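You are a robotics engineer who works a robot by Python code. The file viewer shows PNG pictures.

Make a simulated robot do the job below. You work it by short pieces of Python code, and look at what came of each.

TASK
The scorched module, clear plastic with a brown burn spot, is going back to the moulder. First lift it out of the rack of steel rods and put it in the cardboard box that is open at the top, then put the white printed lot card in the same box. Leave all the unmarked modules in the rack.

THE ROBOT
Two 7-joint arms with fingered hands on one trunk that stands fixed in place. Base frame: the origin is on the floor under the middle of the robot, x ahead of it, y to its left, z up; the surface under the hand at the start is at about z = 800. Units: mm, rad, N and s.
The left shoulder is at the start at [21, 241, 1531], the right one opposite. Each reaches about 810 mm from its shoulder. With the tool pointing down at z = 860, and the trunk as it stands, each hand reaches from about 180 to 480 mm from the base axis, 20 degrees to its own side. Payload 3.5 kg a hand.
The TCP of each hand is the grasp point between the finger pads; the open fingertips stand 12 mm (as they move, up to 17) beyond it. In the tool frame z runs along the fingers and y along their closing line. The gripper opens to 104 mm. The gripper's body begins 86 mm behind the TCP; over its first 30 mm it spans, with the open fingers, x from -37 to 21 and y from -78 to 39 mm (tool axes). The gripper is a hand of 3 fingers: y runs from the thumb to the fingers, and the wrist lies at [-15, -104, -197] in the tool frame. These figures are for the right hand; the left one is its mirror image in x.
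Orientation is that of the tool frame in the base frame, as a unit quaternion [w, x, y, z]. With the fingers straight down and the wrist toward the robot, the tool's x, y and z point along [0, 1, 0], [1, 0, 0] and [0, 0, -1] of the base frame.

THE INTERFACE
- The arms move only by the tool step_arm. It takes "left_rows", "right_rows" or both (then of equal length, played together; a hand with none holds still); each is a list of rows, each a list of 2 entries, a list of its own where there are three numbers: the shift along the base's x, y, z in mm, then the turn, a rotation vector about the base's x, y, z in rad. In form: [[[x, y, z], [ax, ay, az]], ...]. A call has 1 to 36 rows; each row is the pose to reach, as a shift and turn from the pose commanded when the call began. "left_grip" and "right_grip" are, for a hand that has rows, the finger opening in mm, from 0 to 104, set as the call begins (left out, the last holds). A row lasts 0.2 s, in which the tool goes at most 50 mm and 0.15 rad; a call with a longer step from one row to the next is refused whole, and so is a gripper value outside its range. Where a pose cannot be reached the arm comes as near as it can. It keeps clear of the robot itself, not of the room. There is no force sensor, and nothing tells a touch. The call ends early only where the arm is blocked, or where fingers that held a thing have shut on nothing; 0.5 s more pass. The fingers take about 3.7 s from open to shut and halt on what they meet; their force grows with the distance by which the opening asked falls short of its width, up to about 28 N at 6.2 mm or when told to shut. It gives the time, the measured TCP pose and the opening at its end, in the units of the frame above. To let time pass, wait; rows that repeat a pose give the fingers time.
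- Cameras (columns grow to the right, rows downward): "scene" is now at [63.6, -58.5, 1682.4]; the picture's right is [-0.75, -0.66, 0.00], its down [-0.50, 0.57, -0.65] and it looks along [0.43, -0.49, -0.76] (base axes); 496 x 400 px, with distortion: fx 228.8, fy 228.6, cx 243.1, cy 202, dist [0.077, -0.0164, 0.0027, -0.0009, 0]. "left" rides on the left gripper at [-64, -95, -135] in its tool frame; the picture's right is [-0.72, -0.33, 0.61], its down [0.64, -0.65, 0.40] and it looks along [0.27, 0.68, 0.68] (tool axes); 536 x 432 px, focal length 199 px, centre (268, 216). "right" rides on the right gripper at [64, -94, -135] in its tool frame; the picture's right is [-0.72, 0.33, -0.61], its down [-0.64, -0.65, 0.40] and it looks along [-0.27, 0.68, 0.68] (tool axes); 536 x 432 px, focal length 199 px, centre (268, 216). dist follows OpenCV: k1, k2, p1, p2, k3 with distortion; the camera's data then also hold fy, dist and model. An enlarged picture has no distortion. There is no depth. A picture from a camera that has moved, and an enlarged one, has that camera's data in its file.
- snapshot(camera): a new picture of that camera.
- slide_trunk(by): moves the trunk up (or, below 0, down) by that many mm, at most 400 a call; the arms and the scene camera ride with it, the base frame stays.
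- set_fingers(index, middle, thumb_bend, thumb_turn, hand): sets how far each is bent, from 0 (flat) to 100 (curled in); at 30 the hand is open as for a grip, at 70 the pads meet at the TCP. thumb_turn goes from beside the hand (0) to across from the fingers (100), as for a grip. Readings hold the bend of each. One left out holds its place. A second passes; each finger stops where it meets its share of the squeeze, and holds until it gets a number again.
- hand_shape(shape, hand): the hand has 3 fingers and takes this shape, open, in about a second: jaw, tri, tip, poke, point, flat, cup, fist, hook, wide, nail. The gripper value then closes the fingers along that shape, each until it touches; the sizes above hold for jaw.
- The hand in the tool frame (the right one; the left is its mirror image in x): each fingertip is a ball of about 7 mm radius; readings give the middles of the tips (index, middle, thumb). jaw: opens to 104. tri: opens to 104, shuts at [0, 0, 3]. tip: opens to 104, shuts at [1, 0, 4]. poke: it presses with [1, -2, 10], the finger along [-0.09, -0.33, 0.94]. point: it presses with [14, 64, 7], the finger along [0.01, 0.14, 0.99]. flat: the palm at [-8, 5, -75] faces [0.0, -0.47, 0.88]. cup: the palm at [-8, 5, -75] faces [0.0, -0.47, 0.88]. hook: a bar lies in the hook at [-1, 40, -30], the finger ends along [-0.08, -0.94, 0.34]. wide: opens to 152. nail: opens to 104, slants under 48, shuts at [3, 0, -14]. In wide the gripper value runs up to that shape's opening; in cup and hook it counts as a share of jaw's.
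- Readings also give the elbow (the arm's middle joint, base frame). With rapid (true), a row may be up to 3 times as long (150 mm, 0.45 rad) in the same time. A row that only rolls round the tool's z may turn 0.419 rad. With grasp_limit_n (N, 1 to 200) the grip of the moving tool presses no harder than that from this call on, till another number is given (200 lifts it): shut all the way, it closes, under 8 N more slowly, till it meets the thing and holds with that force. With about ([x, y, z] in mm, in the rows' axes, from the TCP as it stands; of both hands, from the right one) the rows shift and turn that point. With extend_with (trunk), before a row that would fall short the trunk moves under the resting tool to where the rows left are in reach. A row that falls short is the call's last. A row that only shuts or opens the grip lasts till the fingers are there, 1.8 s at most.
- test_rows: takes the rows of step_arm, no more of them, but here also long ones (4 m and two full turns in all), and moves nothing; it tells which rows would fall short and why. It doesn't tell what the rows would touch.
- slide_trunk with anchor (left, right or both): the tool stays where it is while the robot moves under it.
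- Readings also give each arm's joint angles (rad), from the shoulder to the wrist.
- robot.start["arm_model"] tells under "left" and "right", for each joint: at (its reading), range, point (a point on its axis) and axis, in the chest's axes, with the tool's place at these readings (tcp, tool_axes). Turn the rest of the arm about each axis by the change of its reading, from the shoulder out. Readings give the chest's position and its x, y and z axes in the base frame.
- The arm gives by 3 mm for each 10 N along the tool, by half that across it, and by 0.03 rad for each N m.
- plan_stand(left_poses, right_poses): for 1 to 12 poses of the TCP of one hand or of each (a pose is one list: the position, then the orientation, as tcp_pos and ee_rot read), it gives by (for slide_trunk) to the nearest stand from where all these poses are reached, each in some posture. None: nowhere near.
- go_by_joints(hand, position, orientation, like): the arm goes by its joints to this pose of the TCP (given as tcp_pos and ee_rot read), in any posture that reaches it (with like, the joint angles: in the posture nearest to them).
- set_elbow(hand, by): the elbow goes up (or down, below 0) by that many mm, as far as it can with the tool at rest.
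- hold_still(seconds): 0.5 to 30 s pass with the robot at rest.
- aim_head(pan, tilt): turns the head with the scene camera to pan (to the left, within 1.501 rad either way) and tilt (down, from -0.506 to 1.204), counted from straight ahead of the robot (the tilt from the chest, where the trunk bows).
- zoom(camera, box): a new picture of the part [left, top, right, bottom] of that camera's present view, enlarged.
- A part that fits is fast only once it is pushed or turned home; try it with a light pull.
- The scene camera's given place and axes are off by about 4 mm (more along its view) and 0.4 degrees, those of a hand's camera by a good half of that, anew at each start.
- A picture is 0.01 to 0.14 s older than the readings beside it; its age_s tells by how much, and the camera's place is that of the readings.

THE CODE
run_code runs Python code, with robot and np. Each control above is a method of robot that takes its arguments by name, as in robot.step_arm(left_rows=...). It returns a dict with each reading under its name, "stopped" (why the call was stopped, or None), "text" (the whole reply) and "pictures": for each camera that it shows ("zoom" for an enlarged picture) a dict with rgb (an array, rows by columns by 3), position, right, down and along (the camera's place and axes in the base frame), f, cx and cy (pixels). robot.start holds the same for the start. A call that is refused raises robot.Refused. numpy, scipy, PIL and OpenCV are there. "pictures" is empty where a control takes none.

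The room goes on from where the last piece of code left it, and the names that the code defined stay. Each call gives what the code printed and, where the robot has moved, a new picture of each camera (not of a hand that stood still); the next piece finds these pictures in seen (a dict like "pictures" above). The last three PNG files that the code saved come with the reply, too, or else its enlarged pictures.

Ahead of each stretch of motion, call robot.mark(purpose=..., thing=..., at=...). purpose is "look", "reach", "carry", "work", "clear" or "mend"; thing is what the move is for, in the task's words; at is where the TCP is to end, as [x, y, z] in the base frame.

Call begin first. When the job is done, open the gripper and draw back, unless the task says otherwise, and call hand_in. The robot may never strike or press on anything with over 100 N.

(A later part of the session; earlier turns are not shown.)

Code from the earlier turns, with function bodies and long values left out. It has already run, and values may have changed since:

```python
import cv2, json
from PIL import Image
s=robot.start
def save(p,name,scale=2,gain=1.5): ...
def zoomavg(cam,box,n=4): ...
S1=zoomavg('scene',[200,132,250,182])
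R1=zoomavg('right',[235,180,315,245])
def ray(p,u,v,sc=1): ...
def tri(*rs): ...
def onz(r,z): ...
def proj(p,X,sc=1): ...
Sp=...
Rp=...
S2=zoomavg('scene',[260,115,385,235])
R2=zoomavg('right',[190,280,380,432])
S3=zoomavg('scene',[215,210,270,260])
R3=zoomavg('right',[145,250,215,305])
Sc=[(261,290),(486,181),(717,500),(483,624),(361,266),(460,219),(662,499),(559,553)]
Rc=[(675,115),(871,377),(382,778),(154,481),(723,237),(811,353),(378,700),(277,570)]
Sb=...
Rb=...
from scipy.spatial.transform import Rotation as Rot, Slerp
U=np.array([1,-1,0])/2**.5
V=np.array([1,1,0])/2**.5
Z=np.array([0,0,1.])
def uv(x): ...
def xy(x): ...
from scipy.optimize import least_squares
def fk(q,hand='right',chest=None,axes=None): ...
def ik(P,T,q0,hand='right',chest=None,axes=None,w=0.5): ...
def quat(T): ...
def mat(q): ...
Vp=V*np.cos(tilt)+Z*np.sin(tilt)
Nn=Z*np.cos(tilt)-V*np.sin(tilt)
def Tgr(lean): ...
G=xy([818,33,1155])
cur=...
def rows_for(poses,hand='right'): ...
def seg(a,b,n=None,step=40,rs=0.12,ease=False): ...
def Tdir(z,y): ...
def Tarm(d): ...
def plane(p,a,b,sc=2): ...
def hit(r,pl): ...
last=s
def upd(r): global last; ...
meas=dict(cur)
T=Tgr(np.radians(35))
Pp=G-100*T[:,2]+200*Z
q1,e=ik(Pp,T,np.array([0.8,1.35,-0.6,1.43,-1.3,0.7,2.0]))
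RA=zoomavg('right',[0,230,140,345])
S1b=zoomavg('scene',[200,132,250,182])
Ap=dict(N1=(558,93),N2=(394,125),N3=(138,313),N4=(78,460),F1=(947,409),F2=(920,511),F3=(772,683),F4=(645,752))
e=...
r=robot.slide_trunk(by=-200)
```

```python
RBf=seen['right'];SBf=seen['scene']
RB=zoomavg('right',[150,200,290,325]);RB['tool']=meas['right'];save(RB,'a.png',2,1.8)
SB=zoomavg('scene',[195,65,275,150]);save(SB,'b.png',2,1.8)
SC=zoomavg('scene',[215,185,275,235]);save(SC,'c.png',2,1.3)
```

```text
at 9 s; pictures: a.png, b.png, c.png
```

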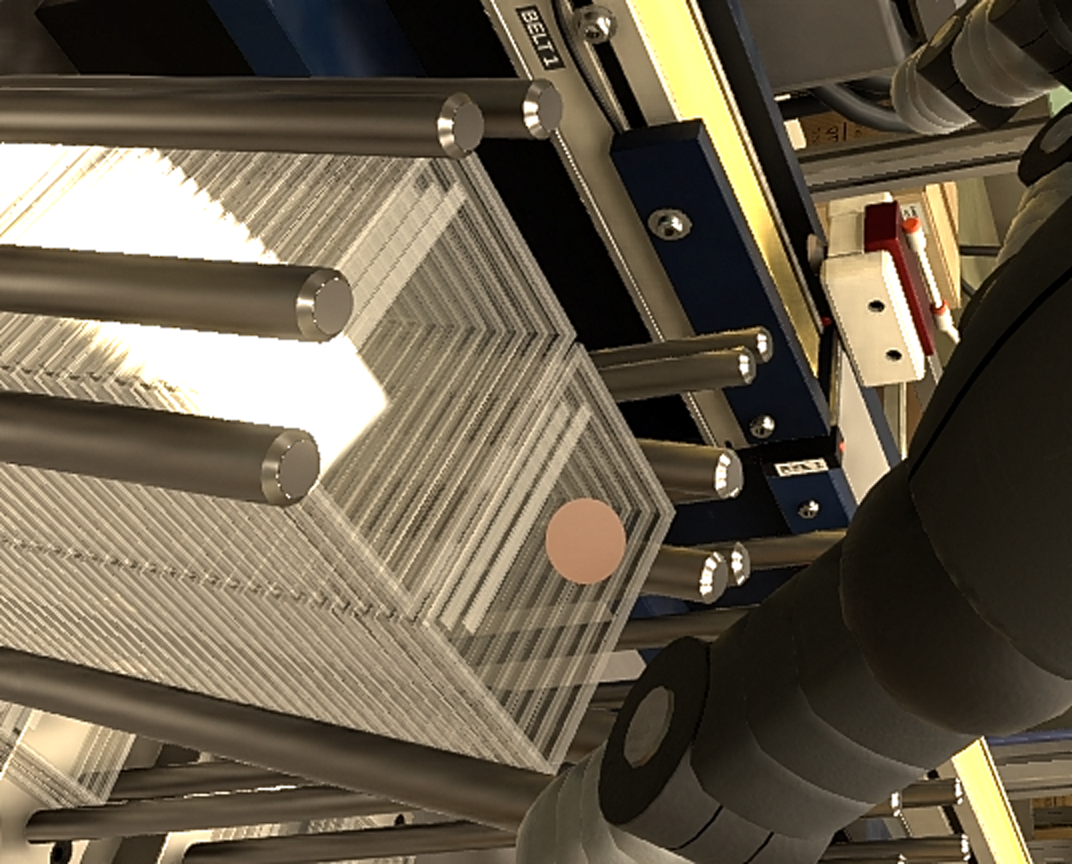

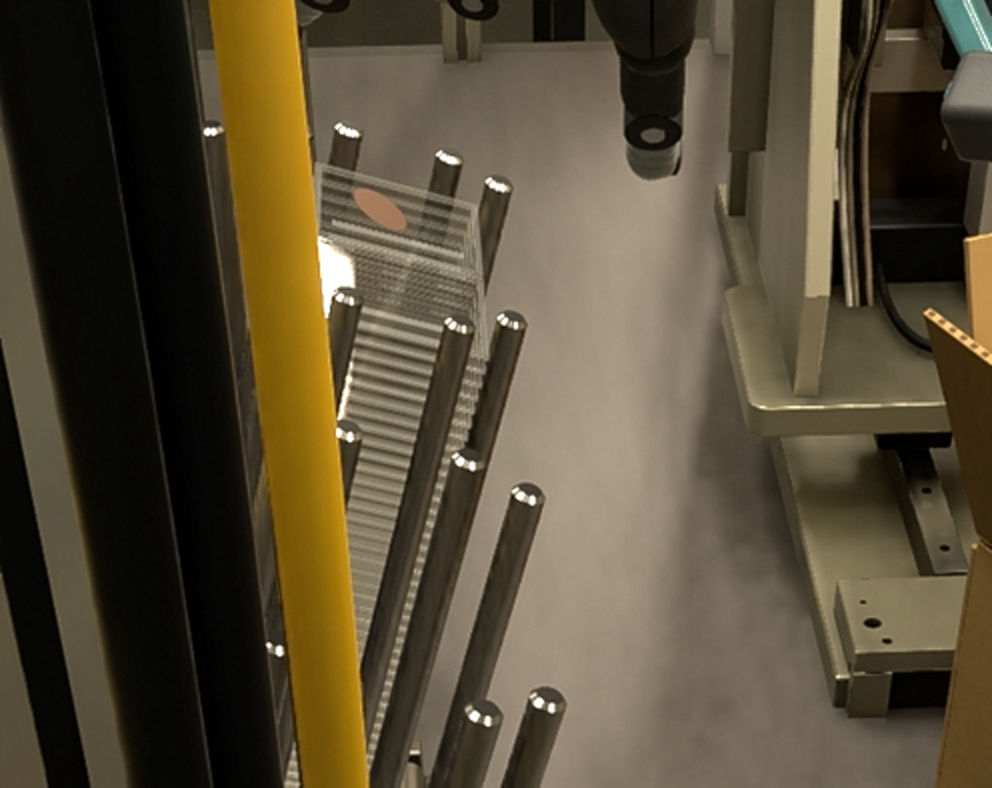

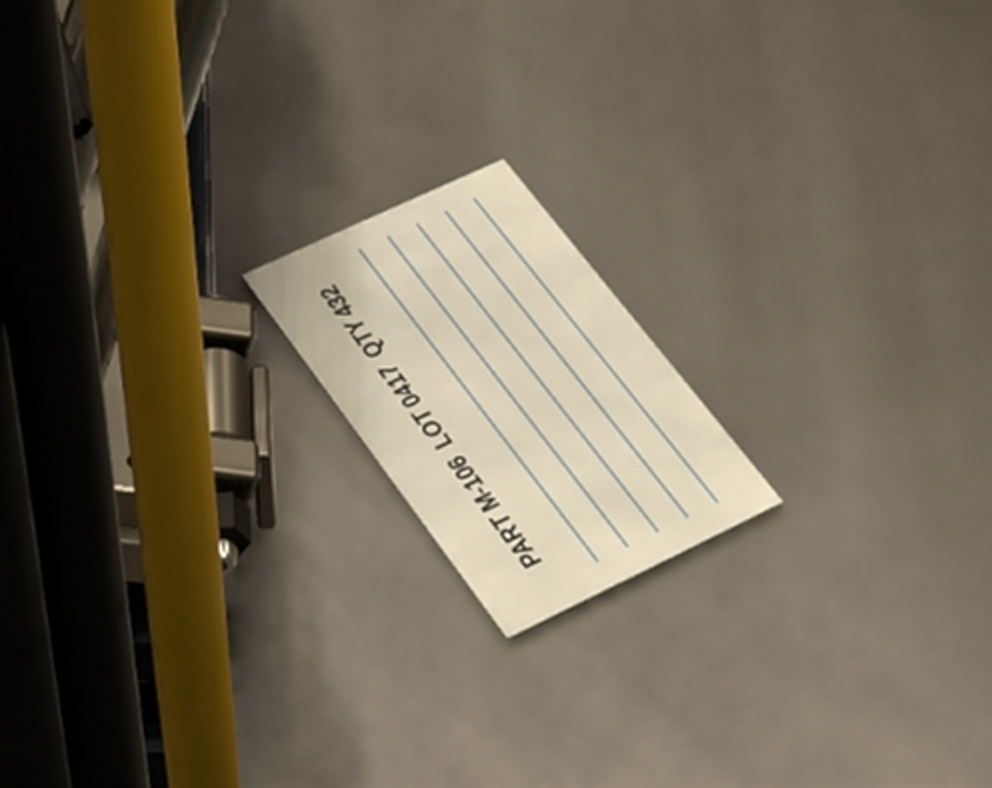

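```python
obs=[]  # (point, pic, cam, view, u, v, scale)
def add(pic,cam,view,d,sc=2):
    for k,px in d.items(): obs.append((k,pic,cam,view,px[0],px[1],sc))
add(S1,'s','s0',{**Sp,'spot':(456,153),'cFL':(369,81),'cFR':(589,126),'mL':(364,212),'mR':(594,255)})
add(R1,'r','r0',Rp)
add(S3,'s','s0',{f'c{i}':p for i,p in enumerate(Sc)});add(R3,'r','r0',{f'c{i}':p for i,p in enumerate(Rc)})
add(S2,'s','s0',{k:v for k,v in Sb.items() if k!='fl3'});add(R2,'r','r0',{k:v for k,v in Rb.items() if k!='fl3'})
add(RA,'r','r1',{**Ap,'spot':(717,486),'cFL':(897,446),'cFR':(655,722),'mL':(700,296),'mR':(388,581)})
add(RB,'r','r2',dict(N1=(549,108),N2=(467,125),N3=(332,304),N4=(298,465),F1=(733,472),F2=(716,574),spot=(586,541),cFL=(675,513),cFR=(556,773),mL=(579,341),mR=(415,621)))
add(SB,'s','s2',dict(F2=(348,127),F3=(449,155),F4=(497,182),N2=(346,294),N3=(458,322),N4=(511,318),M2=(347,429),M3=(467,456),M4=(527,491),spot=(380,209),cFL=(315,163),cFR=(479,205)))
add(SC,'s','s2',{f'c{i}':p for i,p in enumerate([(242,275),(503,159),(783,502),(508,638),(359,250),(474,198),(718,502),(598,561)])})
tool0=(np.array(s['right_tcp_pos']),mat(s['right_ee_rot']))
tools={'s0':tool0,'r0':tool0,'s2':RB['tool'],'r2':RB['tool']}
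add(S2,'s','s0',{'T_th':(303,200)});add(R2,'r','r0',{'T_th':(263,143)});add(SB,'s','s2',{'T_th':(653,134)});add(RB,'r','r2',{'T_th':(648,725)})
def corr(p,m,w=None):
    q={k:v for k,v in p.items()}
    A=np.stack([p['right'],p['down'],p['along']],1)
    e=m[:6]+(0 if w is None else w)
    q['position']=p['position']+A@e[:3];A=A@Rot.from_rotvec(e[3:6]*1e-3).as_matrix()
    q['right'],q['down'],q['along']=A.T
    q['f']=p['f']*(1+m[6]*1e-3)
    if 'fy' in p:q['fy']=p['fy']*(1+m[6]*1e-3)
    return q
def BA(fs=1.0,show=True,extra=None):
    names=sorted({o[0] for o in obs});views=sorted({o[3] for o in obs})
    X0=[]
    for n in names:
        if n.startswith('T_'): X0.append([10,-60,-20])
        else: X0.append(tri(*[ray(o[1],o[4],o[5],o[6]) for o in obs if o[0]==n])[0])
    nv=len(views)
    def un(x): return {'s':x[:7],'r':x[7:14]},dict(zip(views,x[14:14+6*nv].reshape(-1,6))),dict(zip(names,x[14+6*nv:].reshape(-1,3)))
    def f(x):
        M,W,X=un(x);res=[];cache={}
        for n,p,c,vw,u,v,sc in obs:
            ont=n.startswith('T_')
            key=(id(p),ont and c=='r')
            if key not in cache: cache[key]=corr(p,M[c],None if key[1] else W[vw])
            Pt=X[n] if not ont else tools[vw][0]+tools[vw][1]@X[n]
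            res+=list((proj(cache[key],Pt,sc)[0]-[u,v])/(3 if ont else 1.5))
        res+=list(M['s']/[2.5,2.5,4,5,5,5,fs])+list(M['r']/[1.5,1.5,2.2,3,3,3,fs])
        for w in W.values(): res+=list(w/[.4,.4,.4,1,1,1])
        if extra: res+=list(extra(X))
        return np.array(res)
    r=least_squares(f,np.r_[np.zeros(14+6*nv),np.ravel(X0)])
    M,W,X=un(r.x);sd=un(np.sqrt(np.diag(np.linalg.inv(r.jac.T@r.jac))))
    if show:
        print('rms',np.sqrt(np.mean(r.fun[:2*len(obs)]**2)),'cost',r.cost);print(M);print(W)
        for i,o in enumerate(obs):
            if np.linalg.norm(r.fun[2*i:2*i+2])>2.2: print('  big',o[0],o[3],r.fun[2*i:2*i+2])
        for n in names: print(n,X[n] if n.startswith('T_') else uv(X[n]),sd[2][n])
    return M,W,X
M,W,X=BA()
M2,W2,X2=BA(10,False);print(M2,uv(X2['spot']),uv(X2['c0']))
```

```text
rms 0.7880503124370918 cost 76.69029385787279
{'s': array([ 3.91,  3.14, -2.29,  1.76, -0.24, -0.89, -0.66]), 'r': array([-1.2 , -0.61, -1.67,  0.54, -3.72, -2.3 ,  0.22])}
{'r0': array([-0.34, -0.42,  0.21,  0.77, -1.21, -0.  ]), 'r1': array([-0.1 ,  0.27,  0.53,  0.7 ,  0.5 , -0.14]), 'r2': array([ 0.44,  0.05, -0.67, -1.32,  0.38, -0.13]), 's0': array([ 0.1 ,  0.04, -0.3 ,  0.19, -0.11,  0.14]), 's2': array([ 0.  ,  0.04,  0.28, -0.12,  0.1 , -0.17])}
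  big cFR r1 [-1.48 -3.42]
  big cFR r2 [-0.3   3.83]
  big T_th r0 [-5.6  -2.69]
  big T_th r2 [4.43 2.29]
F1 [ 843.9    59.12 1187.9 ] [1.57 1.22 1.42]
F2 [ 855.23   43.66 1182.89] [1.59 1.23 1.42]
F3 [ 855.31   10.57 1173.52] [1.66 1.25 1.5 ]
F4 [ 844.68   -5.12 1168.79] [1.64 1.24 1.5 ]
M2 [ 657.65   42.69 1183.85] [1.43 1.09 1.4 ]
M3 [ 657.86   10.02 1174.53] [1.45 1.12 1.44]
M4 [ 646.67   -5.71 1170.14] [1.44 1.13 1.45]
N1 [ 747.55   58.83 1188.22] [1.36 1.12 1.36]
N2 [ 736.46   43.08 1183.53] [1.35 1.12 1.35]
N3 [ 736.66   10.43 1174.  ] [1.39 1.12 1.37]
N4 [ 747.57   -5.3  1169.49] [1.42 1.13 1.39]
T_th [ 11.26 -54.   -17.25] [1.18 1.35 1.77]
bot [ 671.13 -309.27  793.65] [2.29 3.69 6.28]
botC [ 992.61 -402.91  806.77] [ 4.83 11.56 12.15]
c0 [680.64  35.64 799.41] [2.2  1.62 3.26]
c1 [715.07 -31.84 800.06] [2.23 1.8  3.34]
c2 [602.23 -90.18 800.18] [1.98 1.73 3.36]
c3 [567.81 -23.09 799.47] [1.94 1.57 3.3 ]
c4 [687.03   6.15 799.5 ] [2.19 1.68 3.29]
c5 [702.41 -23.61 799.57] [2.2  1.76 3.32]
c6 [603.4  -75.06 799.87] [1.98 1.7  3.34]
c7 [587.81 -45.38 800.14] [1.96 1.62 3.31]
cFL [ 848.71   54.77 1174.75] [1.58 1.23 1.43]
cFR [ 847.35    2.18 1161.23] [1.62 1.24 1.46]
fl1 [1049.31 -394.06 1089.6 ] [14.78 36.13 22.94]
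fl2 [1032.13 -452.84 1086.49] [ 8.24 25.03 15.32]
fl4 [ 654.69 -271.03 1099.42] [1.92 3.16 3.96]
fl5 [ 636.62 -327.69 1100.59] [1.85 3.28 3.84]
mL [ 796.03   54.94 1174.62] [1.48 1.17 1.41]
mR [ 795.29    2.05 1160.01] [1.52 1.18 1.44]
rimA [ 669.29 -307.36  996.14] [2.03 3.51 4.74]
rimC [1001.73 -406.86  990.97] [ 6.34 16.54 13.12]
spot [ 825.27   33.83 1169.19] [1.54 1.2  1.42]
{'s': array([ 4.18,  3.56,  0.52,  1.5 ,  0.17, -0.91, -5.98]), 'r': array([-1.45, -0.25, -2.4 ,  0.21, -3.14, -2.52, -0.03])} [ 825.75   33.37 1168.72] [680.96  35.18 797.59]
at 9 s; pictures: none, as the robot has not moved
```

```python
obs=[(('T_th2',)+o[1:] if o[0]=='T_th' and o[3][1]=='2' else o) for o in obs]
obs=[o for o in obs if not(o[0]=='cFR' and o[3]=='r2')]
M,W,X=BA(show=False);print(M)
rods=np.array([X[k] for k in 'N1 N2 N3 N4 F1 F2 F3 F4'.split()]);rc=rods.mean(0)
Nn=np.linalg.svd(rods-rc)[2][2];Nn*=np.sign(Nn[2]);print(uv(Nn)*100,uv(rods[4:].mean(0)-rods[:4].mean(0)))
tilt=np.arctan2(-Nn@V,Nn[2]);Vp=V*np.cos(tilt)+Z*np.sin(tilt); Nn=Z*np.cos(tilt)-V*np.sin(tilt);print(np.degrees(tilt))
F=np.stack([U,Vp,Nn],1)
def rk(x): return F.T@(x-rc)
for k in 'N1 N2 N3 N4 F1 F2 F3 F4 cFL cFR mL mR spot'.split(): print(k,rk(X[k]))
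def rect(p,o,a,b,ra,rb,ppm=8,gain=1.6,ticks=5):
    A=np.arange(ra[0],ra[1],1/ppm);Bv=np.arange(rb[1],rb[0],-1/ppm)
    aa,bb=np.meshgrid(A,Bv);Pts=o+aa.reshape(-1,1)*a+bb.reshape(-1,1)*b
    m=proj(p,Pts).reshape(*aa.shape,2).astype(np.float32)
    im=np.clip(cv2.remap(p['rgb'].astype(np.float32),m[...,0],m[...,1],cv2.INTER_CUBIC)*gain,0,255).astype(np.uint8).copy()
    for t in range(int(np.ceil(rb[0]/ticks))*ticks,int(rb[1]),ticks):
        y=int(round((rb[1]-t)*ppm));cv2.line(im,(0,y),(14,y),(255,0,0),1);cv2.putText(im,str(t),(16,y+4),0,0.4,(255,0,0))
    for t in range(int(np.ceil(ra[0]/ticks/2))*ticks*2,int(ra[1]),ticks*2):
        x=int(round((t-ra[0])*ppm));cv2.line(im,(x,0),(x,12),(255,0,0),1);cv2.putText(im,str(t),(x-8,24),0,0.4,(255,0,0))
    return im
RB2=zoomavg('right',[178,255,238,315]);RB3=zoomavg('right',[180,212,240,272])
RB2c=corr(RB2,M['r'],W['r2']);RB3c=corr(RB3,M['r'],W['r2'])
Image.fromarray(rect(RB2c,rc+Vp*rk(X['mR'])[1],U,Nn,(-60,60),(-45,0),9)).save('a.png')
save(RB2,'b.png',2,1.8);save(RB3,'c.png',2,1.3)
```

```text
{'s': array([ 4.02,  2.02, -2.24, -0.03, -0.34, -0.9 , -0.45]), 'r': array([-1.19, -0.89, -1.04,  0.09, -5.02, -2.16,  0.1 ])}
[  0.86 -28.1   95.97] [107.73   0.34  -0.88]
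16.322509496364088
N1 [-48.29  33.33   0.36]
N2 [-59.4   16.91   0.35]
N3 [-59.29 -17.04   0.51]
N4 [-48.48 -33.36   0.65]
F1 [47.87 33.52 -0.16]
F2 [59.15 17.29 -0.62]
F3 [ 59.53 -17.14  -0.49]
F4 [ 48.9  -33.51  -0.6 ]
cFL [ 52.64  25.64 -11.53]
cFR [ 53.4  -29.23 -11.2 ]
mL [  0.04  25.78 -11.59]
mR [ -0.89 -28.99 -10.54]
spot [ 29.18   4.02 -10.89]
at 9 s; pictures: a.png, b.png, c.png
```

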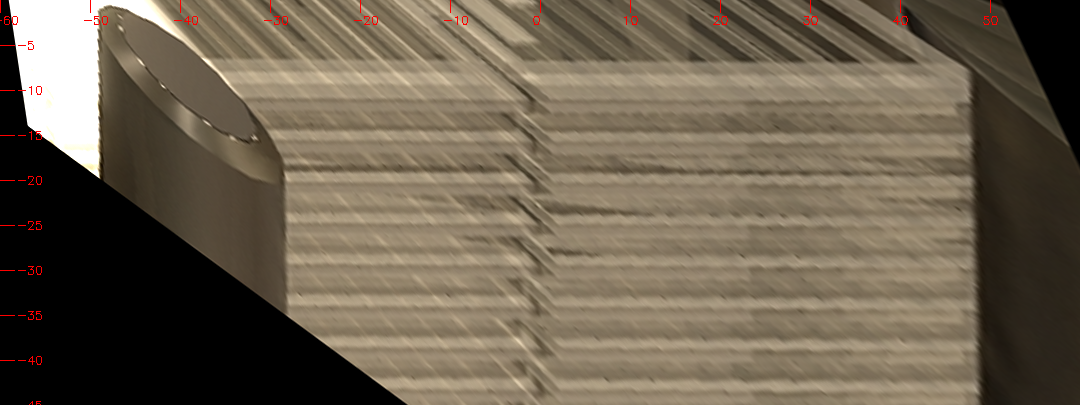

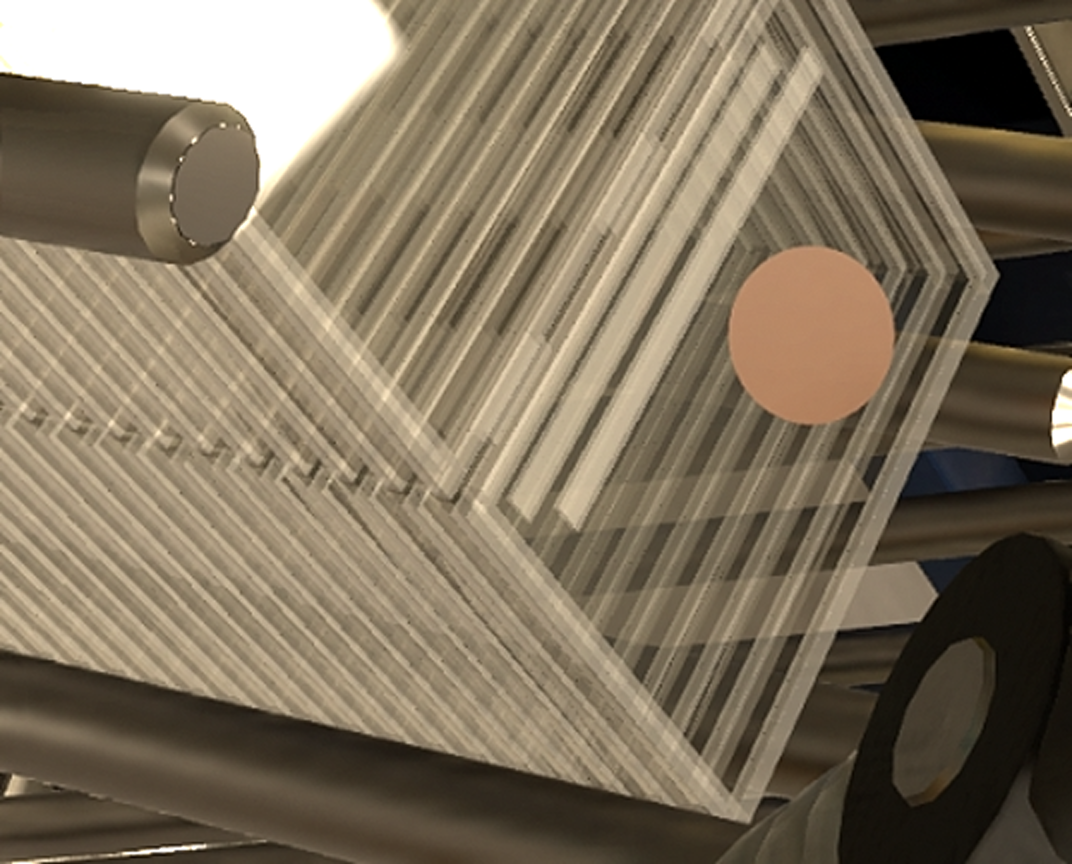

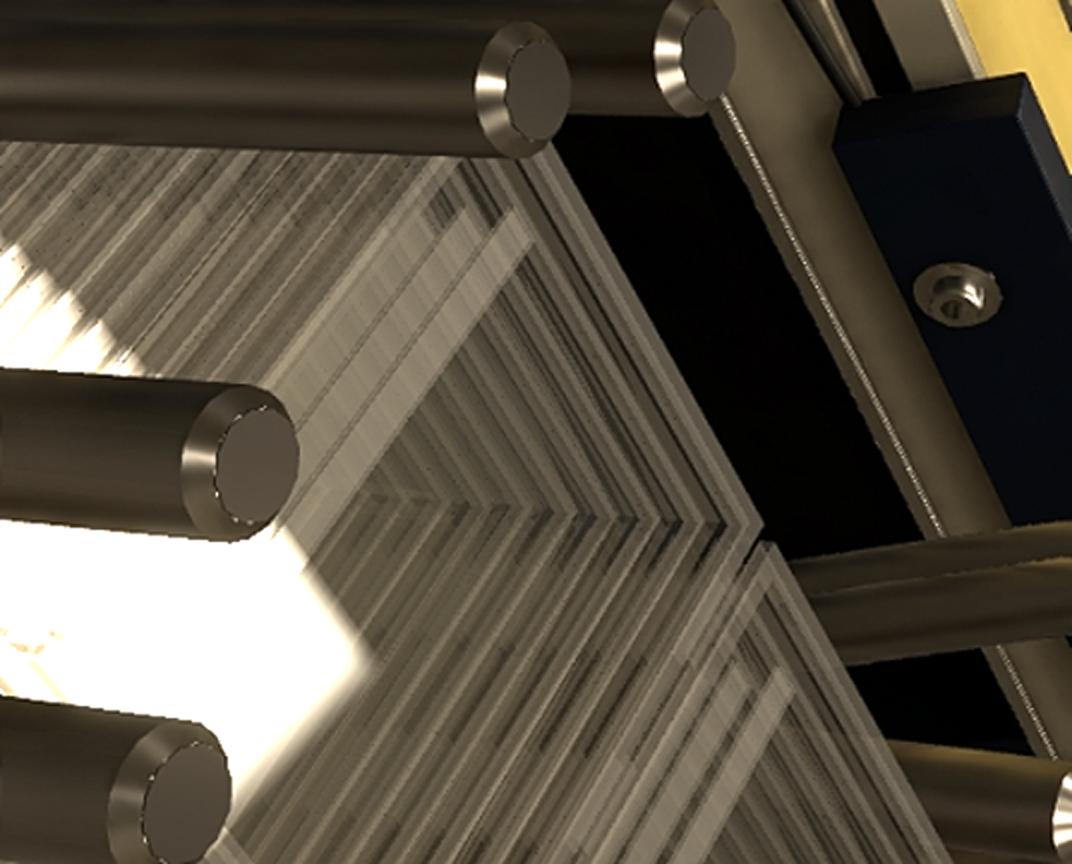

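```python
cur['right']=(Pp-200*Z,T)
def go(poses,grip=None,hand='right',**kw):
    a={hand+'_rows':rows_for(poses,hand)}
    if grip is not None:a[hand+'_grip']=grip
    r=robot.step_arm(**a,**kw);cur[hand]=poses[-1];rep(r);return r
def rep(r):
    global last
    last=r
    for h in ('left','right'): meas[h]=(np.array(r[h+'_tcp_pos']),mat(r[h+'_ee_rot']))
    P,Tm=meas['right']
    print('stopped',r['stopped'],'t',r['t'],'tcp',P,'uv',uv(P),'err',P-cur['right'][0],Rot.from_matrix(Tm@cur['right'][1].T).as_rotvec()*1000)
    print('open',r['right_opening'],r['right_bend'],r['right_fingertips'],'q',r['right_joint angles'],'elbow',uv(r['right_elbow']),'chest',r['chest position'])
    for l in r['text'].split('\n'):
        if l.split(':')[0] not in r: print('  >',l)
def tips():
    P,Tm=meas['right'];return [P+Tm@f for f in last['right_fingertips']]
T=Tgr(np.radians(35))
Gc=rc+F@[6,-1.3,-12]
Pg=Gc-T@[0.5,0,7]
P1=Pg-T[:,2]*28
ps=seg(cur['right'],(P1,T),n=5,ease=True)
print(robot.test_rows(right_rows=rows_for(ps+[(Pg,T)]))['text'])
robot.mark(purpose='reach',thing='scorched module',at=list(map(float,Pg)))
r=go(ps,grip=70)
print([rk(t) for t in tips()])
RC=zoomavg('right',[175,195,305,325]);RC['tool']=meas['right'];save(RC,'a.png',2,1.8)
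SD=zoomavg('scene',[200,62,265,122]);save(SD,'b.png',2,1.8)
```

```text
every row is in reach
right fingertips at the last pose, as now bent (base frame): [[624.0, -505.0, 1186.0], [558.0, -542.0, 1213.0], [545.0, -585.0, 1154.0]]
stopped None t 10.5 tcp [ 567.3 -537.6 1193.7] uv [ 781.28   21.   1193.7 ] err [-0.24  0.44 -0.53] [-0.26 -0.08 -0.49]
open 67.4 [43.0, 93.0, 44.0, 100.0] [[-0.7, 42.0, 4.2], [-8.2, -3.7, -47.2], [-0.4, -41.8, 3.4]] q [0.798, 1.304, -0.517, 1.379, -1.414, 0.74, 2.028] elbow [ 461.32 -288.92 1277.4 ] chest [18.3, 0.7, 1330.9]
[array([-11.15,  40.69,  13.37]), array([-34.52,  -4.99,  59.77]), array([-11.89, -43.11,  13.86])]
at 11 s; pictures: scene, right, a.png, b.png
```

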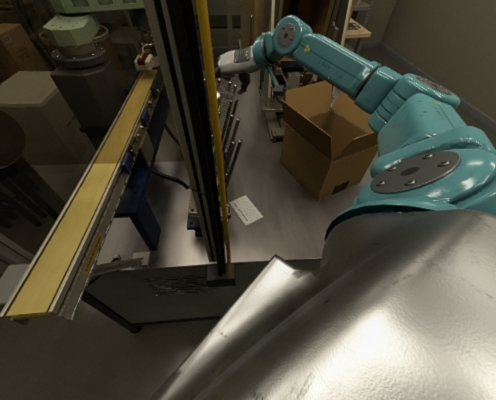

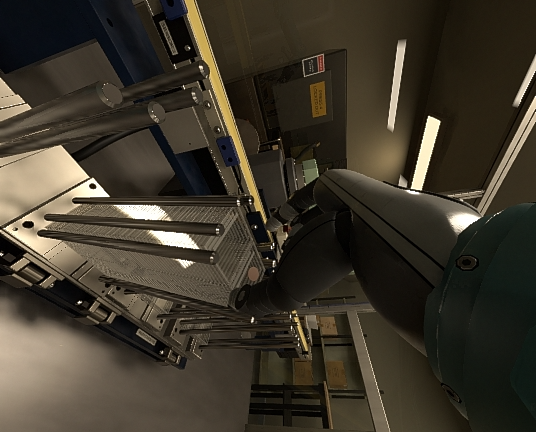

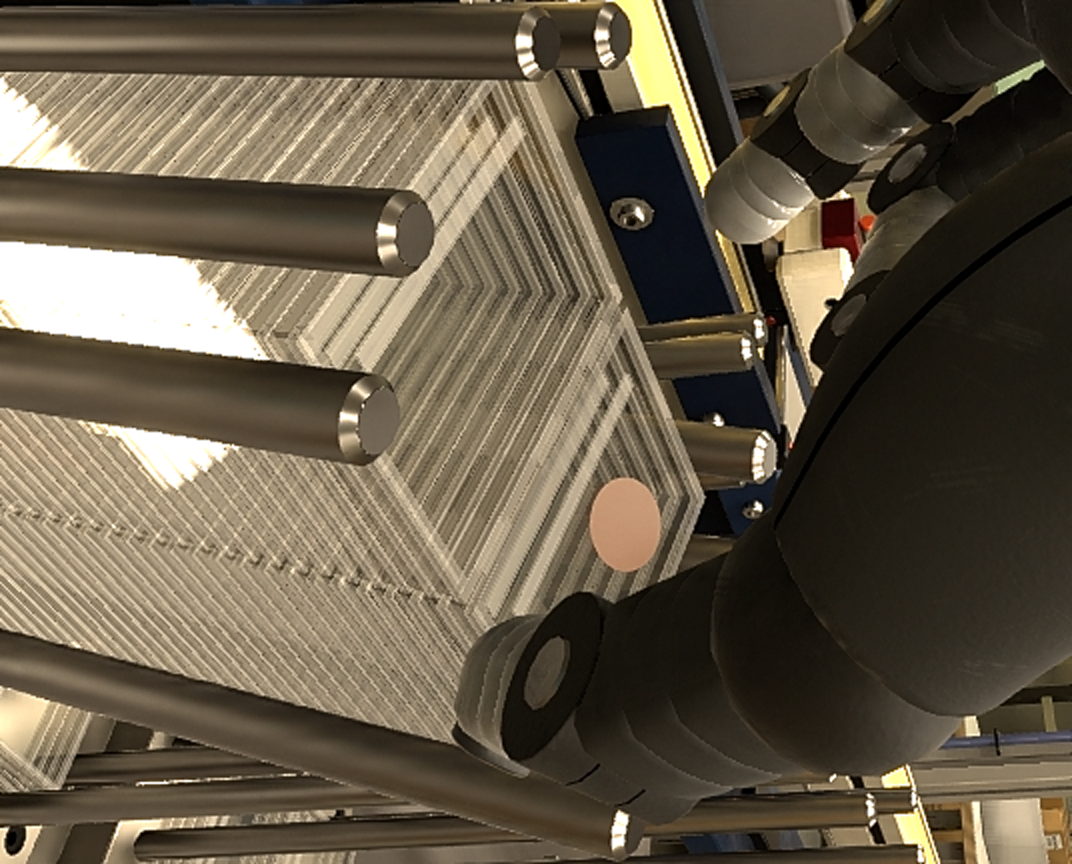

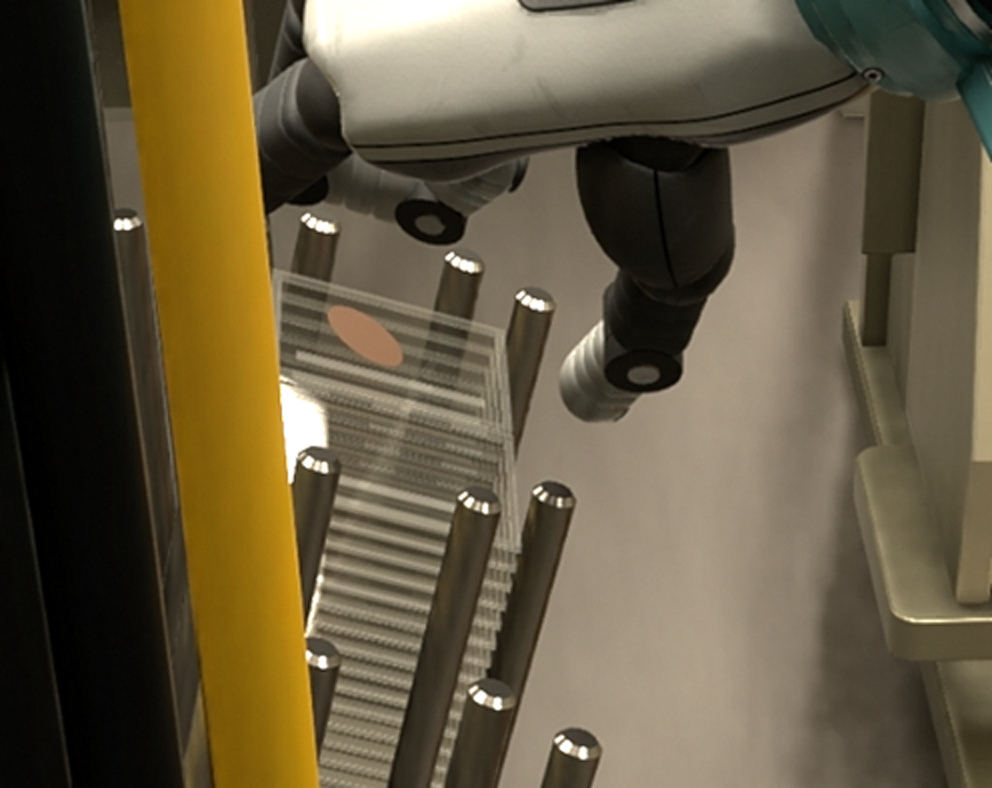

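```python
add(RC,'r','r3',dict(N1=(620,36),N2=(545,43),N3=(415,232),N4=(379,419),F1=(769,455),F4=(633,832),spot=(625,525),cFL=(706,495),mL=(623,305),mR=(470,600)))
add(SD,'s','s2',{'T_th3':(644,373)});add(RC,'r','r3',{'T_th3':(546,671)})
obs=[((o[:3]+('s3',)+o[4:]) if o[0]=='T_th3' and o[2]=='s' else o) for o in obs]
add(SD,'s','s3',dict(F2=(320,220),F3=(463,259),F4=(535,296),N2=(316,456),N3=(478,496),N4=(553,491),M3=(491,689),M4=(577,739),spot=(365,336),cFR=(508,329)))
tools['s3']=tools['r3']=RC['tool']
M,W,X=BA(show=False);print(M,W)
for k in 'N1 N2 N3 N4 F1 F2 F3 F4 cFL cFR mL mR spot'.split(): print(k,rk(X[k]))
def overlay(p,name,balls=(),lines=(),gain=1.8,sc=2):
    im=np.clip(p['rgb'].astype(float)*gain,0,255).astype(np.uint8)
    im=cv2.resize(im,None,fx=sc,fy=sc,interpolation=cv2.INTER_CUBIC)
    for c in balls:
        d=c-p['position'];d/=np.linalg.norm(d);a=np.cross(d,Z);a/=np.linalg.norm(a);b=np.cross(d,a)
        th=np.linspace(0,2*np.pi,40)[:,None]
        cv2.polylines(im,[np.round(proj(p,c+7*(np.cos(th)*a+np.sin(th)*b),sc)).astype(np.int32)],True,(0,255,0),1)
    for l in lines: cv2.polylines(im,[np.round(proj(p,np.array(l),sc)).astype(np.int32)],False,(255,0,0),1)
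    Image.fromarray(im).save(name)
mod=[rc+F@[a,b,-11] for a,b in [(-52.7,-28.7),(52.7,-28.7),(52.7,25.7),(-52.7,25.7),(-52.7,-28.7)]]
overlay(corr(RC,M['r']),'a.png',tips(),[mod]);overlay(corr(SD,M['s'],W['s3']),'b.png',tips(),[mod])
```

```text
{'s': array([ 3.7 ,  1.94, -1.48,  1.49,  1.19, -1.37, -0.42]), 'r': array([-0.87, -1.09, -1.12, -0.89, -4.2 , -2.94, -0.03])} {'r0': array([-0.14, -0.31,  0.1 ,  0.46, -0.63,  0.02]), 'r1': array([-0.16,  0.32,  0.07,  0.14, -0.42, -0.28]), 'r2': array([ 0.4 ,  0.46, -0.37, -0.83,  0.84, -0.63]), 'r3': array([-0.29, -0.57,  0.16,  0.15, -0.35,  0.61]), 's0': array([ 0.06,  0.06, -0.2 ,  0.11, -0.1 ,  0.1 ]), 's2': array([ 0.07, -0.02,  0.15,  0.05,  0.37,  0.05]), 's3': array([-0.03,  0.  ,  0.04, -0.1 , -0.23, -0.2 ])}
N1 [-48.24  32.73   1.6 ]
N2 [-59.32  16.39   1.6 ]
N3 [-59.36 -17.51   1.98]
N4 [-48.47 -33.86   2.12]
F1 [47.3  32.89  1.5 ]
F2 [58.63 16.62  1.01]
F3 [ 59.24 -17.64   1.02]
F4 [ 48.57 -34.2    1.38]
cFL [51.74 25.05 -9.57]
cFR [ 52.7  -29.87  -9.18]
mL [ -0.13  25.15 -10.12]
mR [ -1.53 -29.27  -8.82]
spot [28.95  3.5  -9.47]
at 11 s; pictures: a.png, b.png
```

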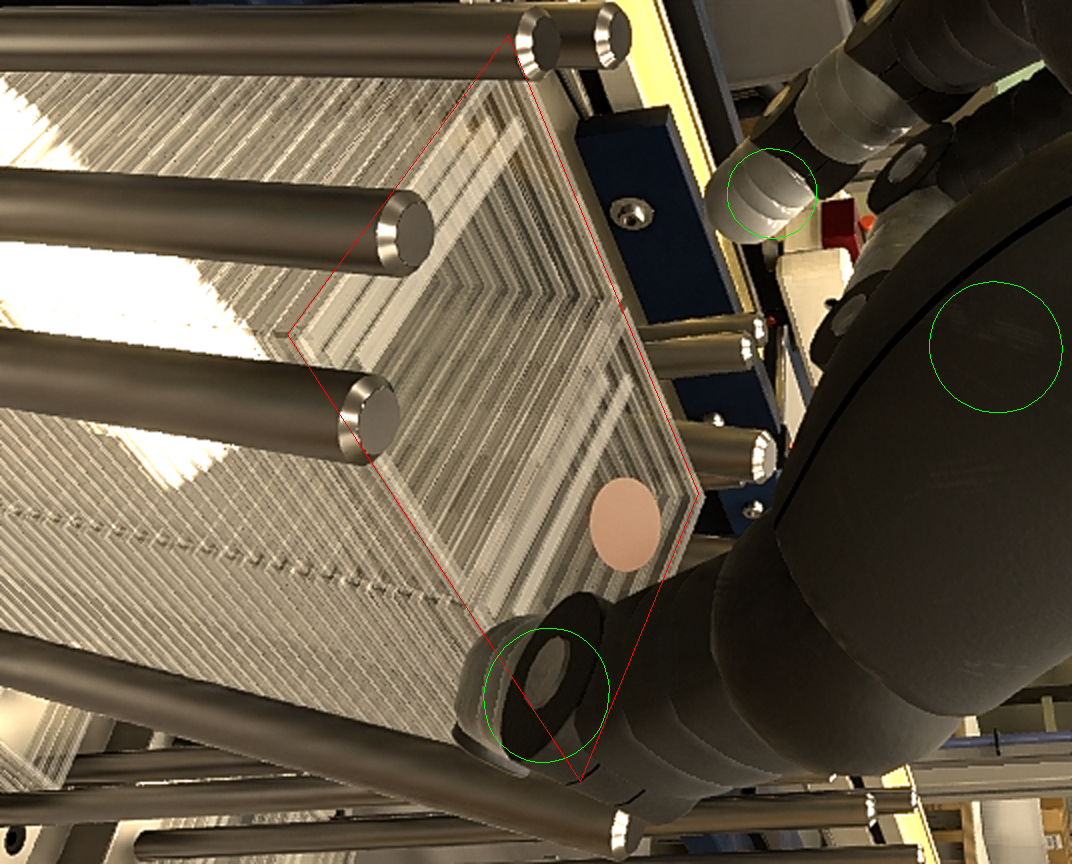

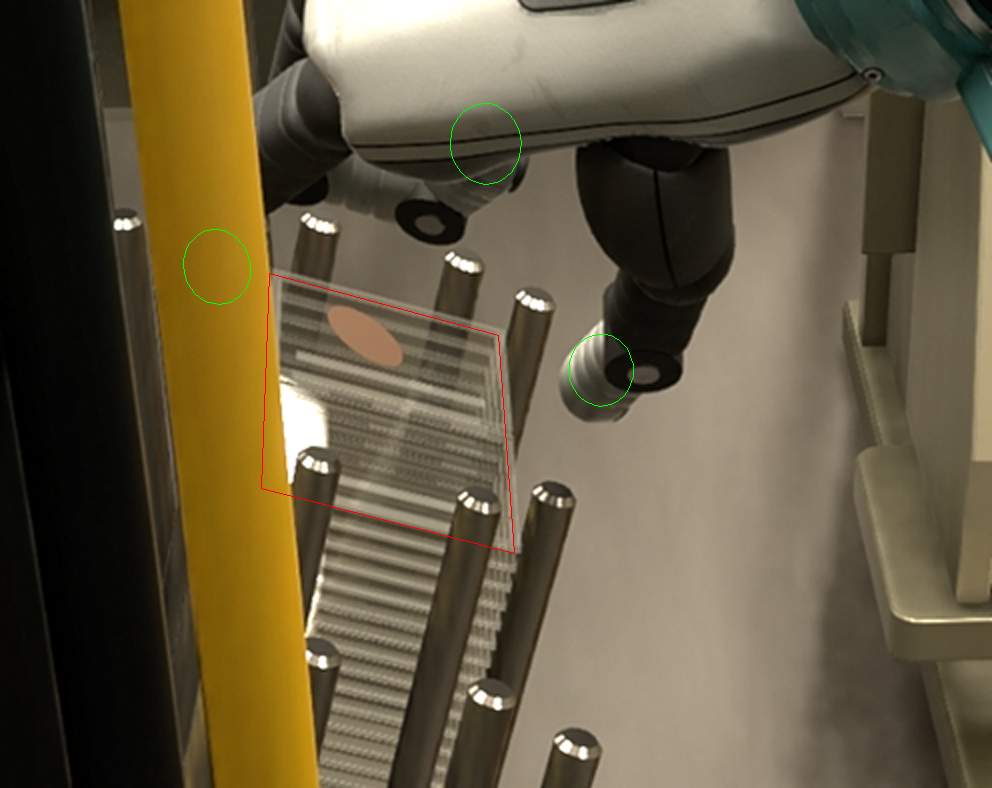

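```python
Gc=rc+F@[6,-2.0,-10.0]
Pg=Gc-T@[-0.5,0,4.2]
robot.mark(purpose='reach',thing='scorched module',at=list(map(float,Pg)))
r=go(seg(cur['right'],(Pg+np.array([0.2,-0.3,0.4]),T),n=4,ease=True))
print([rk(t) for t in tips()])
RD=zoomavg('right',[205,195,335,325]);SE=zoomavg('scene',[205,72,255,117])
mod=[rc+F@[a,b,-9.5] for a,b in [(-52.7,-29.4),(52.3,-29.4),(52.3,25.1),(-52.7,25.1),(-52.7,-29.4)]]
ln=[rc+F@[6,-50,-9.5],rc+F@[6,50,-9.5]];ln2=[rc+F@[6,-50,-14.1],rc+F@[6,50,-14.1]]
overlay(corr(RD,M['r']),'a.png',tips(),[mod,ln,ln2]);overlay(corr(SE,M['s'],W['s3']),'b.png',tips(),[mod,ln,ln2])
```

```text
stopped None t 11.8 tcp [ 582.4 -545.9 1172.4] uv [ 797.83   25.81 1172.4 ] err [-1.5   0.1   0.82] [ 0.54  1.63 -0.47]
open 67.8 [43.0, 93.0, 44.0, 100.0] [[1.3, 42.4, 4.4], [-8.2, -3.7, -47.2], [0.4, -43.2, 3.1]] q [0.824, 1.222, -0.522, 1.265, -1.414, 0.75, 1.934] elbow [ 464.99 -269.83 1263.  ] chest [18.3, 0.7, 1330.8]
[array([ 3.89, 39.72, -9.77]), array([-17.9 ,  -6.33,  38.02]), array([  3.81, -45.88,  -8.12])]
at 12 s; pictures: scene, right, a.png, b.png
```

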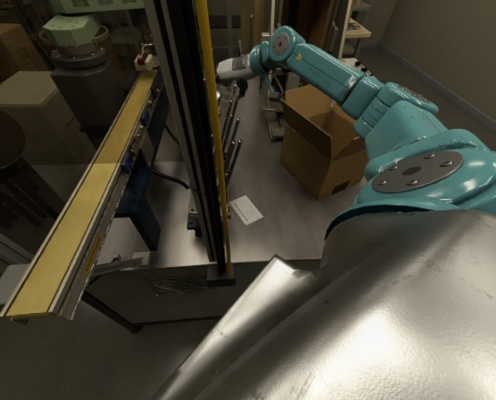

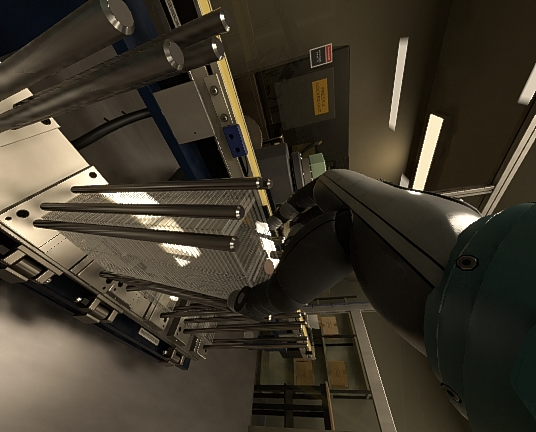

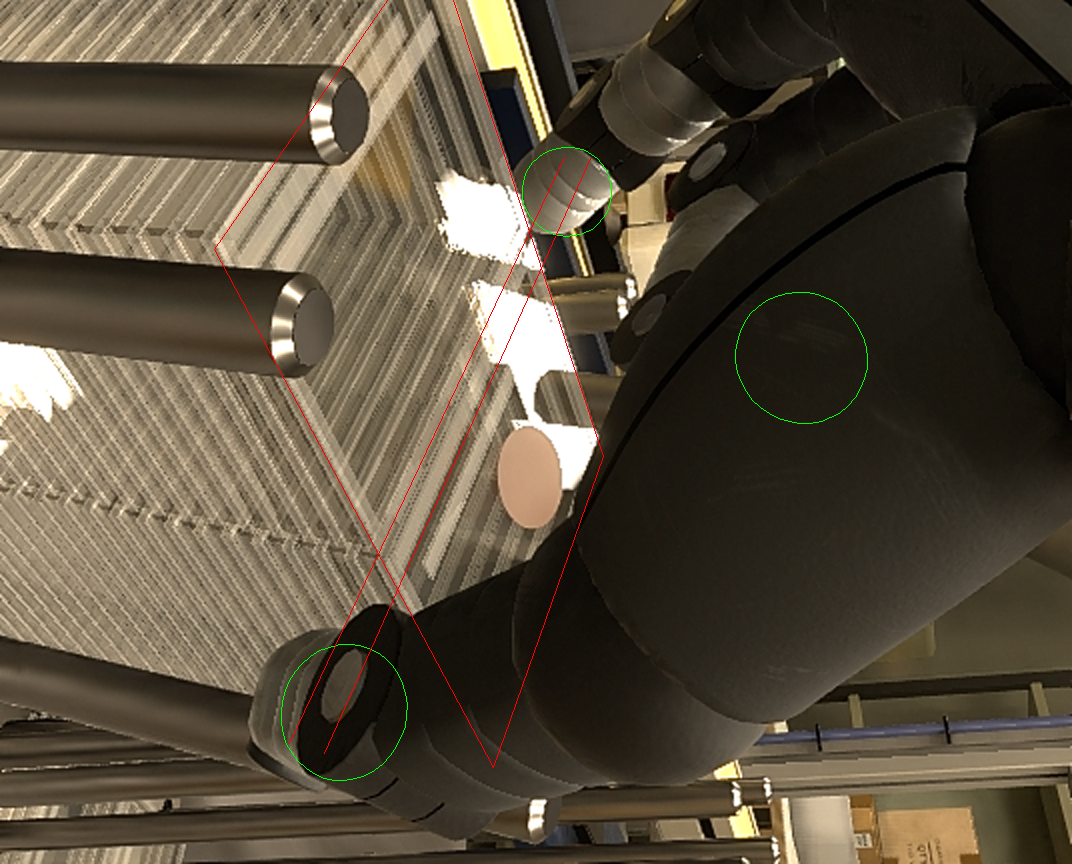

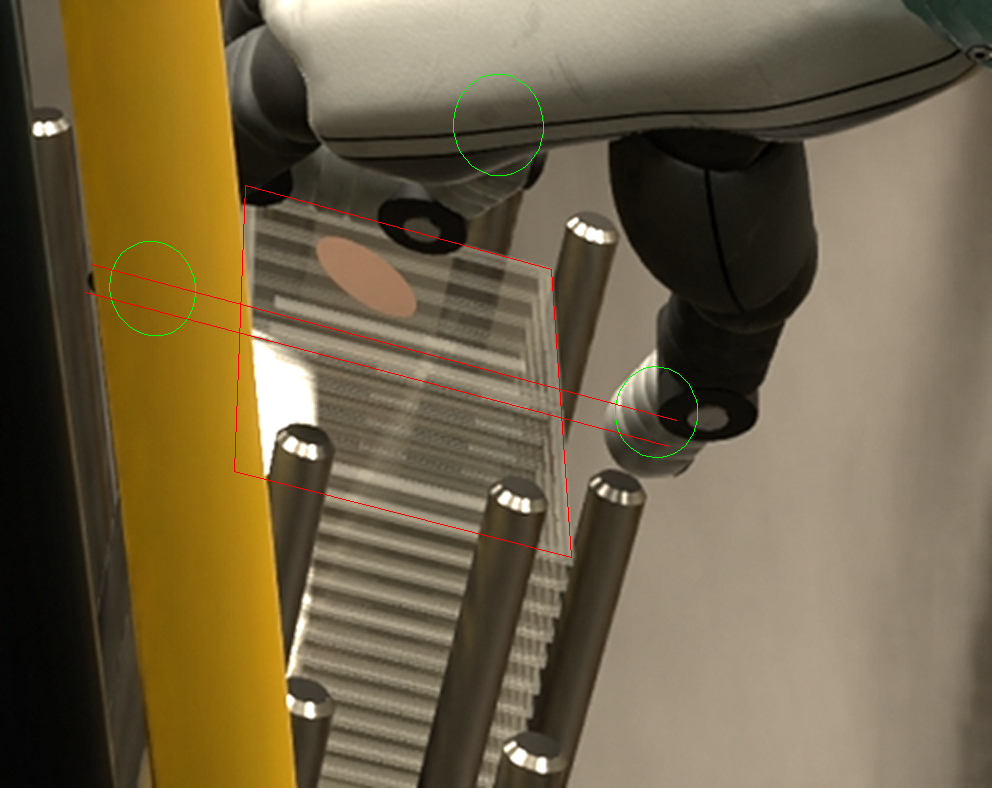

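```python
robot.mark(purpose='reach',thing='scorched module',at=list(map(float,Pg)))
r=go([(Pg,T)],grip=40,grasp_limit_n=7)
print([rk(t) for t in tips()])
RE=zoomavg('right',[205,195,335,325]);SF=zoomavg('scene',[205,72,255,117])
overlay(corr(RE,M['r']),'a.png',tips(),[mod]);overlay(corr(SF,M['s'],W['s3']),'b.png',tips(),[mod])
```

```text
stopped None t 13.0 tcp [ 582.7 -545.6 1172. ] uv [ 797.83   26.23 1172.  ] err [-1.    0.1   0.82] [ 0.54  1.63 -0.47]
open 50.8 [50.0, 96.0, 50.0, 100.0] [[-1.0, 33.0, 3.9], [-9.0, -4.1, -51.4], [-0.1, -32.6, 2.8]] q [0.822, 1.22, -0.522, 1.265, -1.414, 0.75, 1.934] elbow [ 465.56 -269.12 1262.4 ] chest [18.3, 0.8, 1330.8]
[array([ 5.48, 30.61, -8.53]), array([-19.65,  -6.43,  41.42]), array([  4.06, -34.99,  -8.1 ])]
at 13 s; pictures: scene, right, a.png, b.png
```

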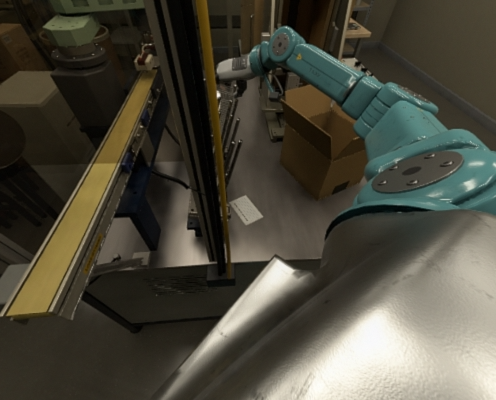

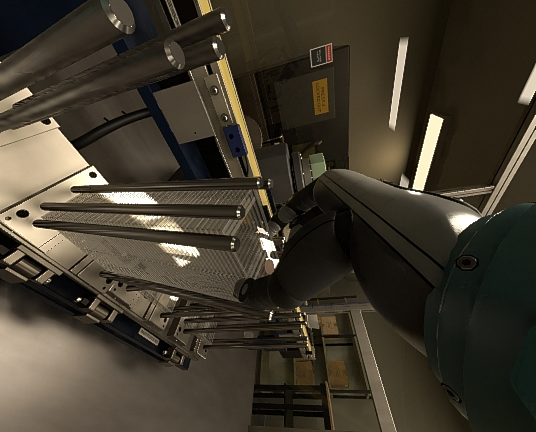

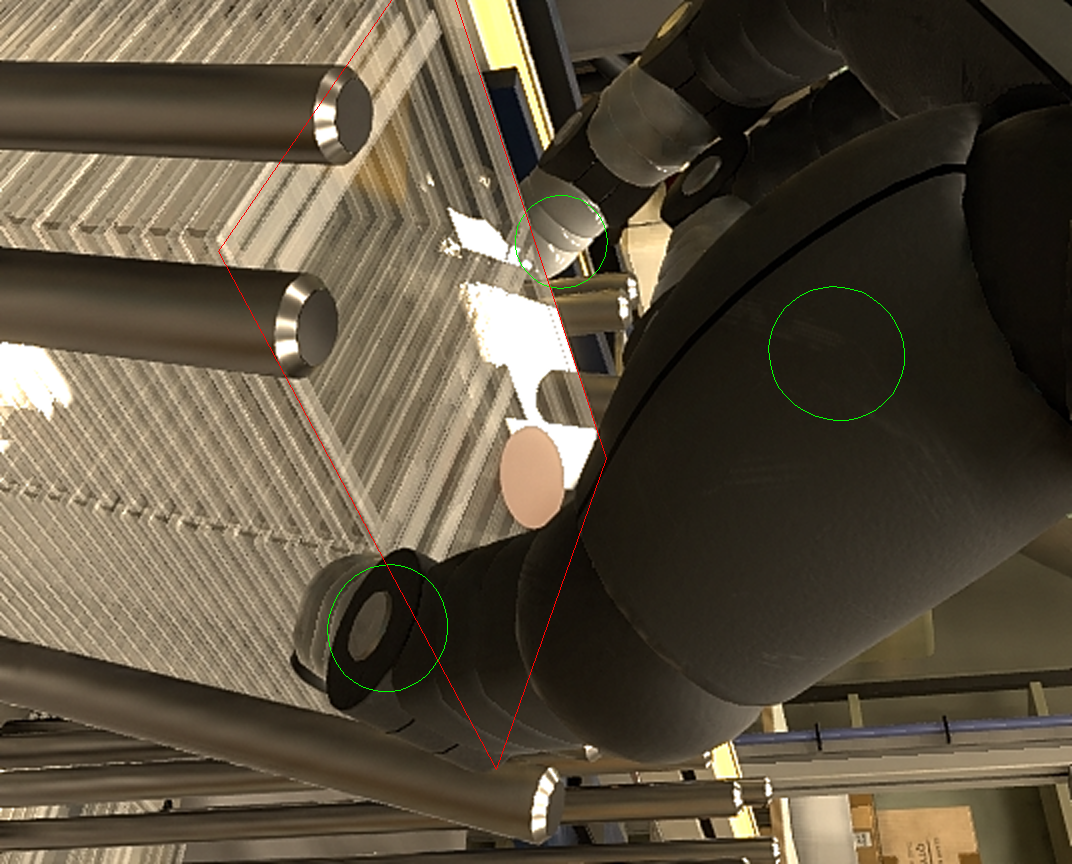

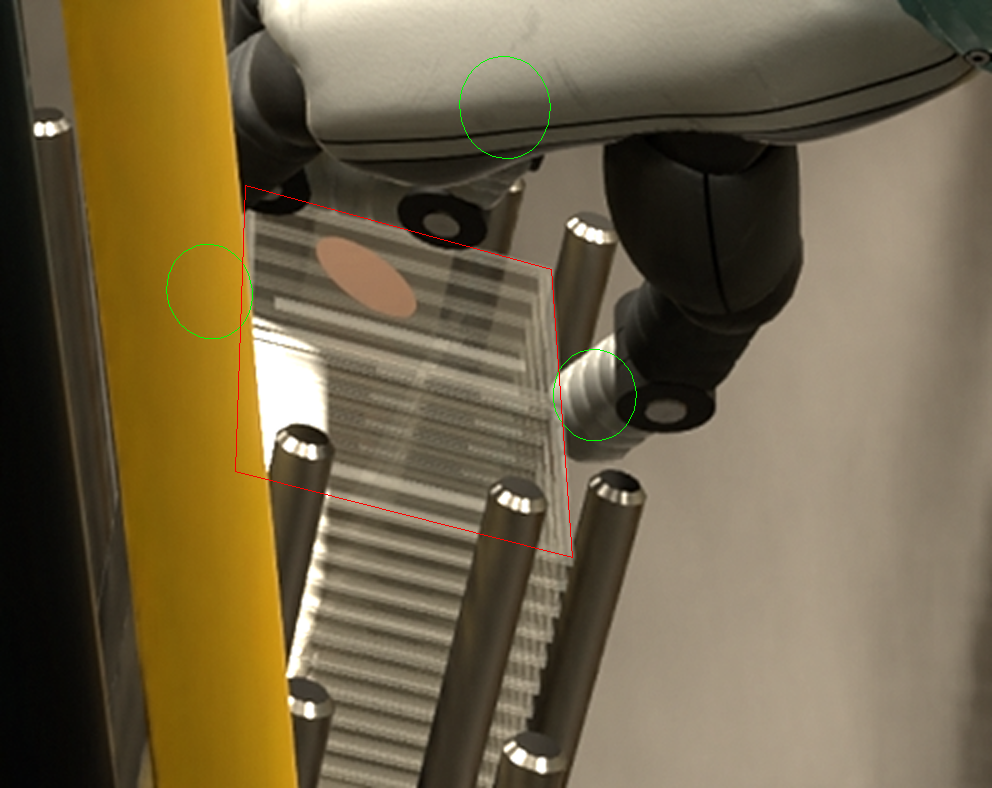

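```python
robot.mark(purpose='carry',thing='scorched module',at=list(map(float,Pg+45*Nn)))
r=go(seg(cur['right'],(Pg+9*Nn+0.7*Vp,T),n=3))
RE=zoomavg('right',[190,185,310,305]);SF=zoomavg('scene',[205,72,255,117])
save(RE,'a.png',2,1.6);save(SF,'b.png',2,1.8)
```

```text
stopped None t 14.1 tcp [ 582.7 -545.4 1180.2] uv [ 797.69   26.38 1180.2 ] err [0.31 1.61 0.18] [-0.52  2.45 -2.84]
open 50.7 [50.0, 100.0, 50.0, 100.0] [[0.9, 31.6, 3.8], [-8.3, -2.9, -59.0], [-0.1, -32.6, 2.8]] q [0.84, 1.227, -0.522, 1.271, -1.421, 0.766, 1.95] elbow [ 463.72 -270.26 1267.1 ] chest [18.4, 0.7, 1330.8]
at 14 s; pictures: scene, right, a.png, b.png
```

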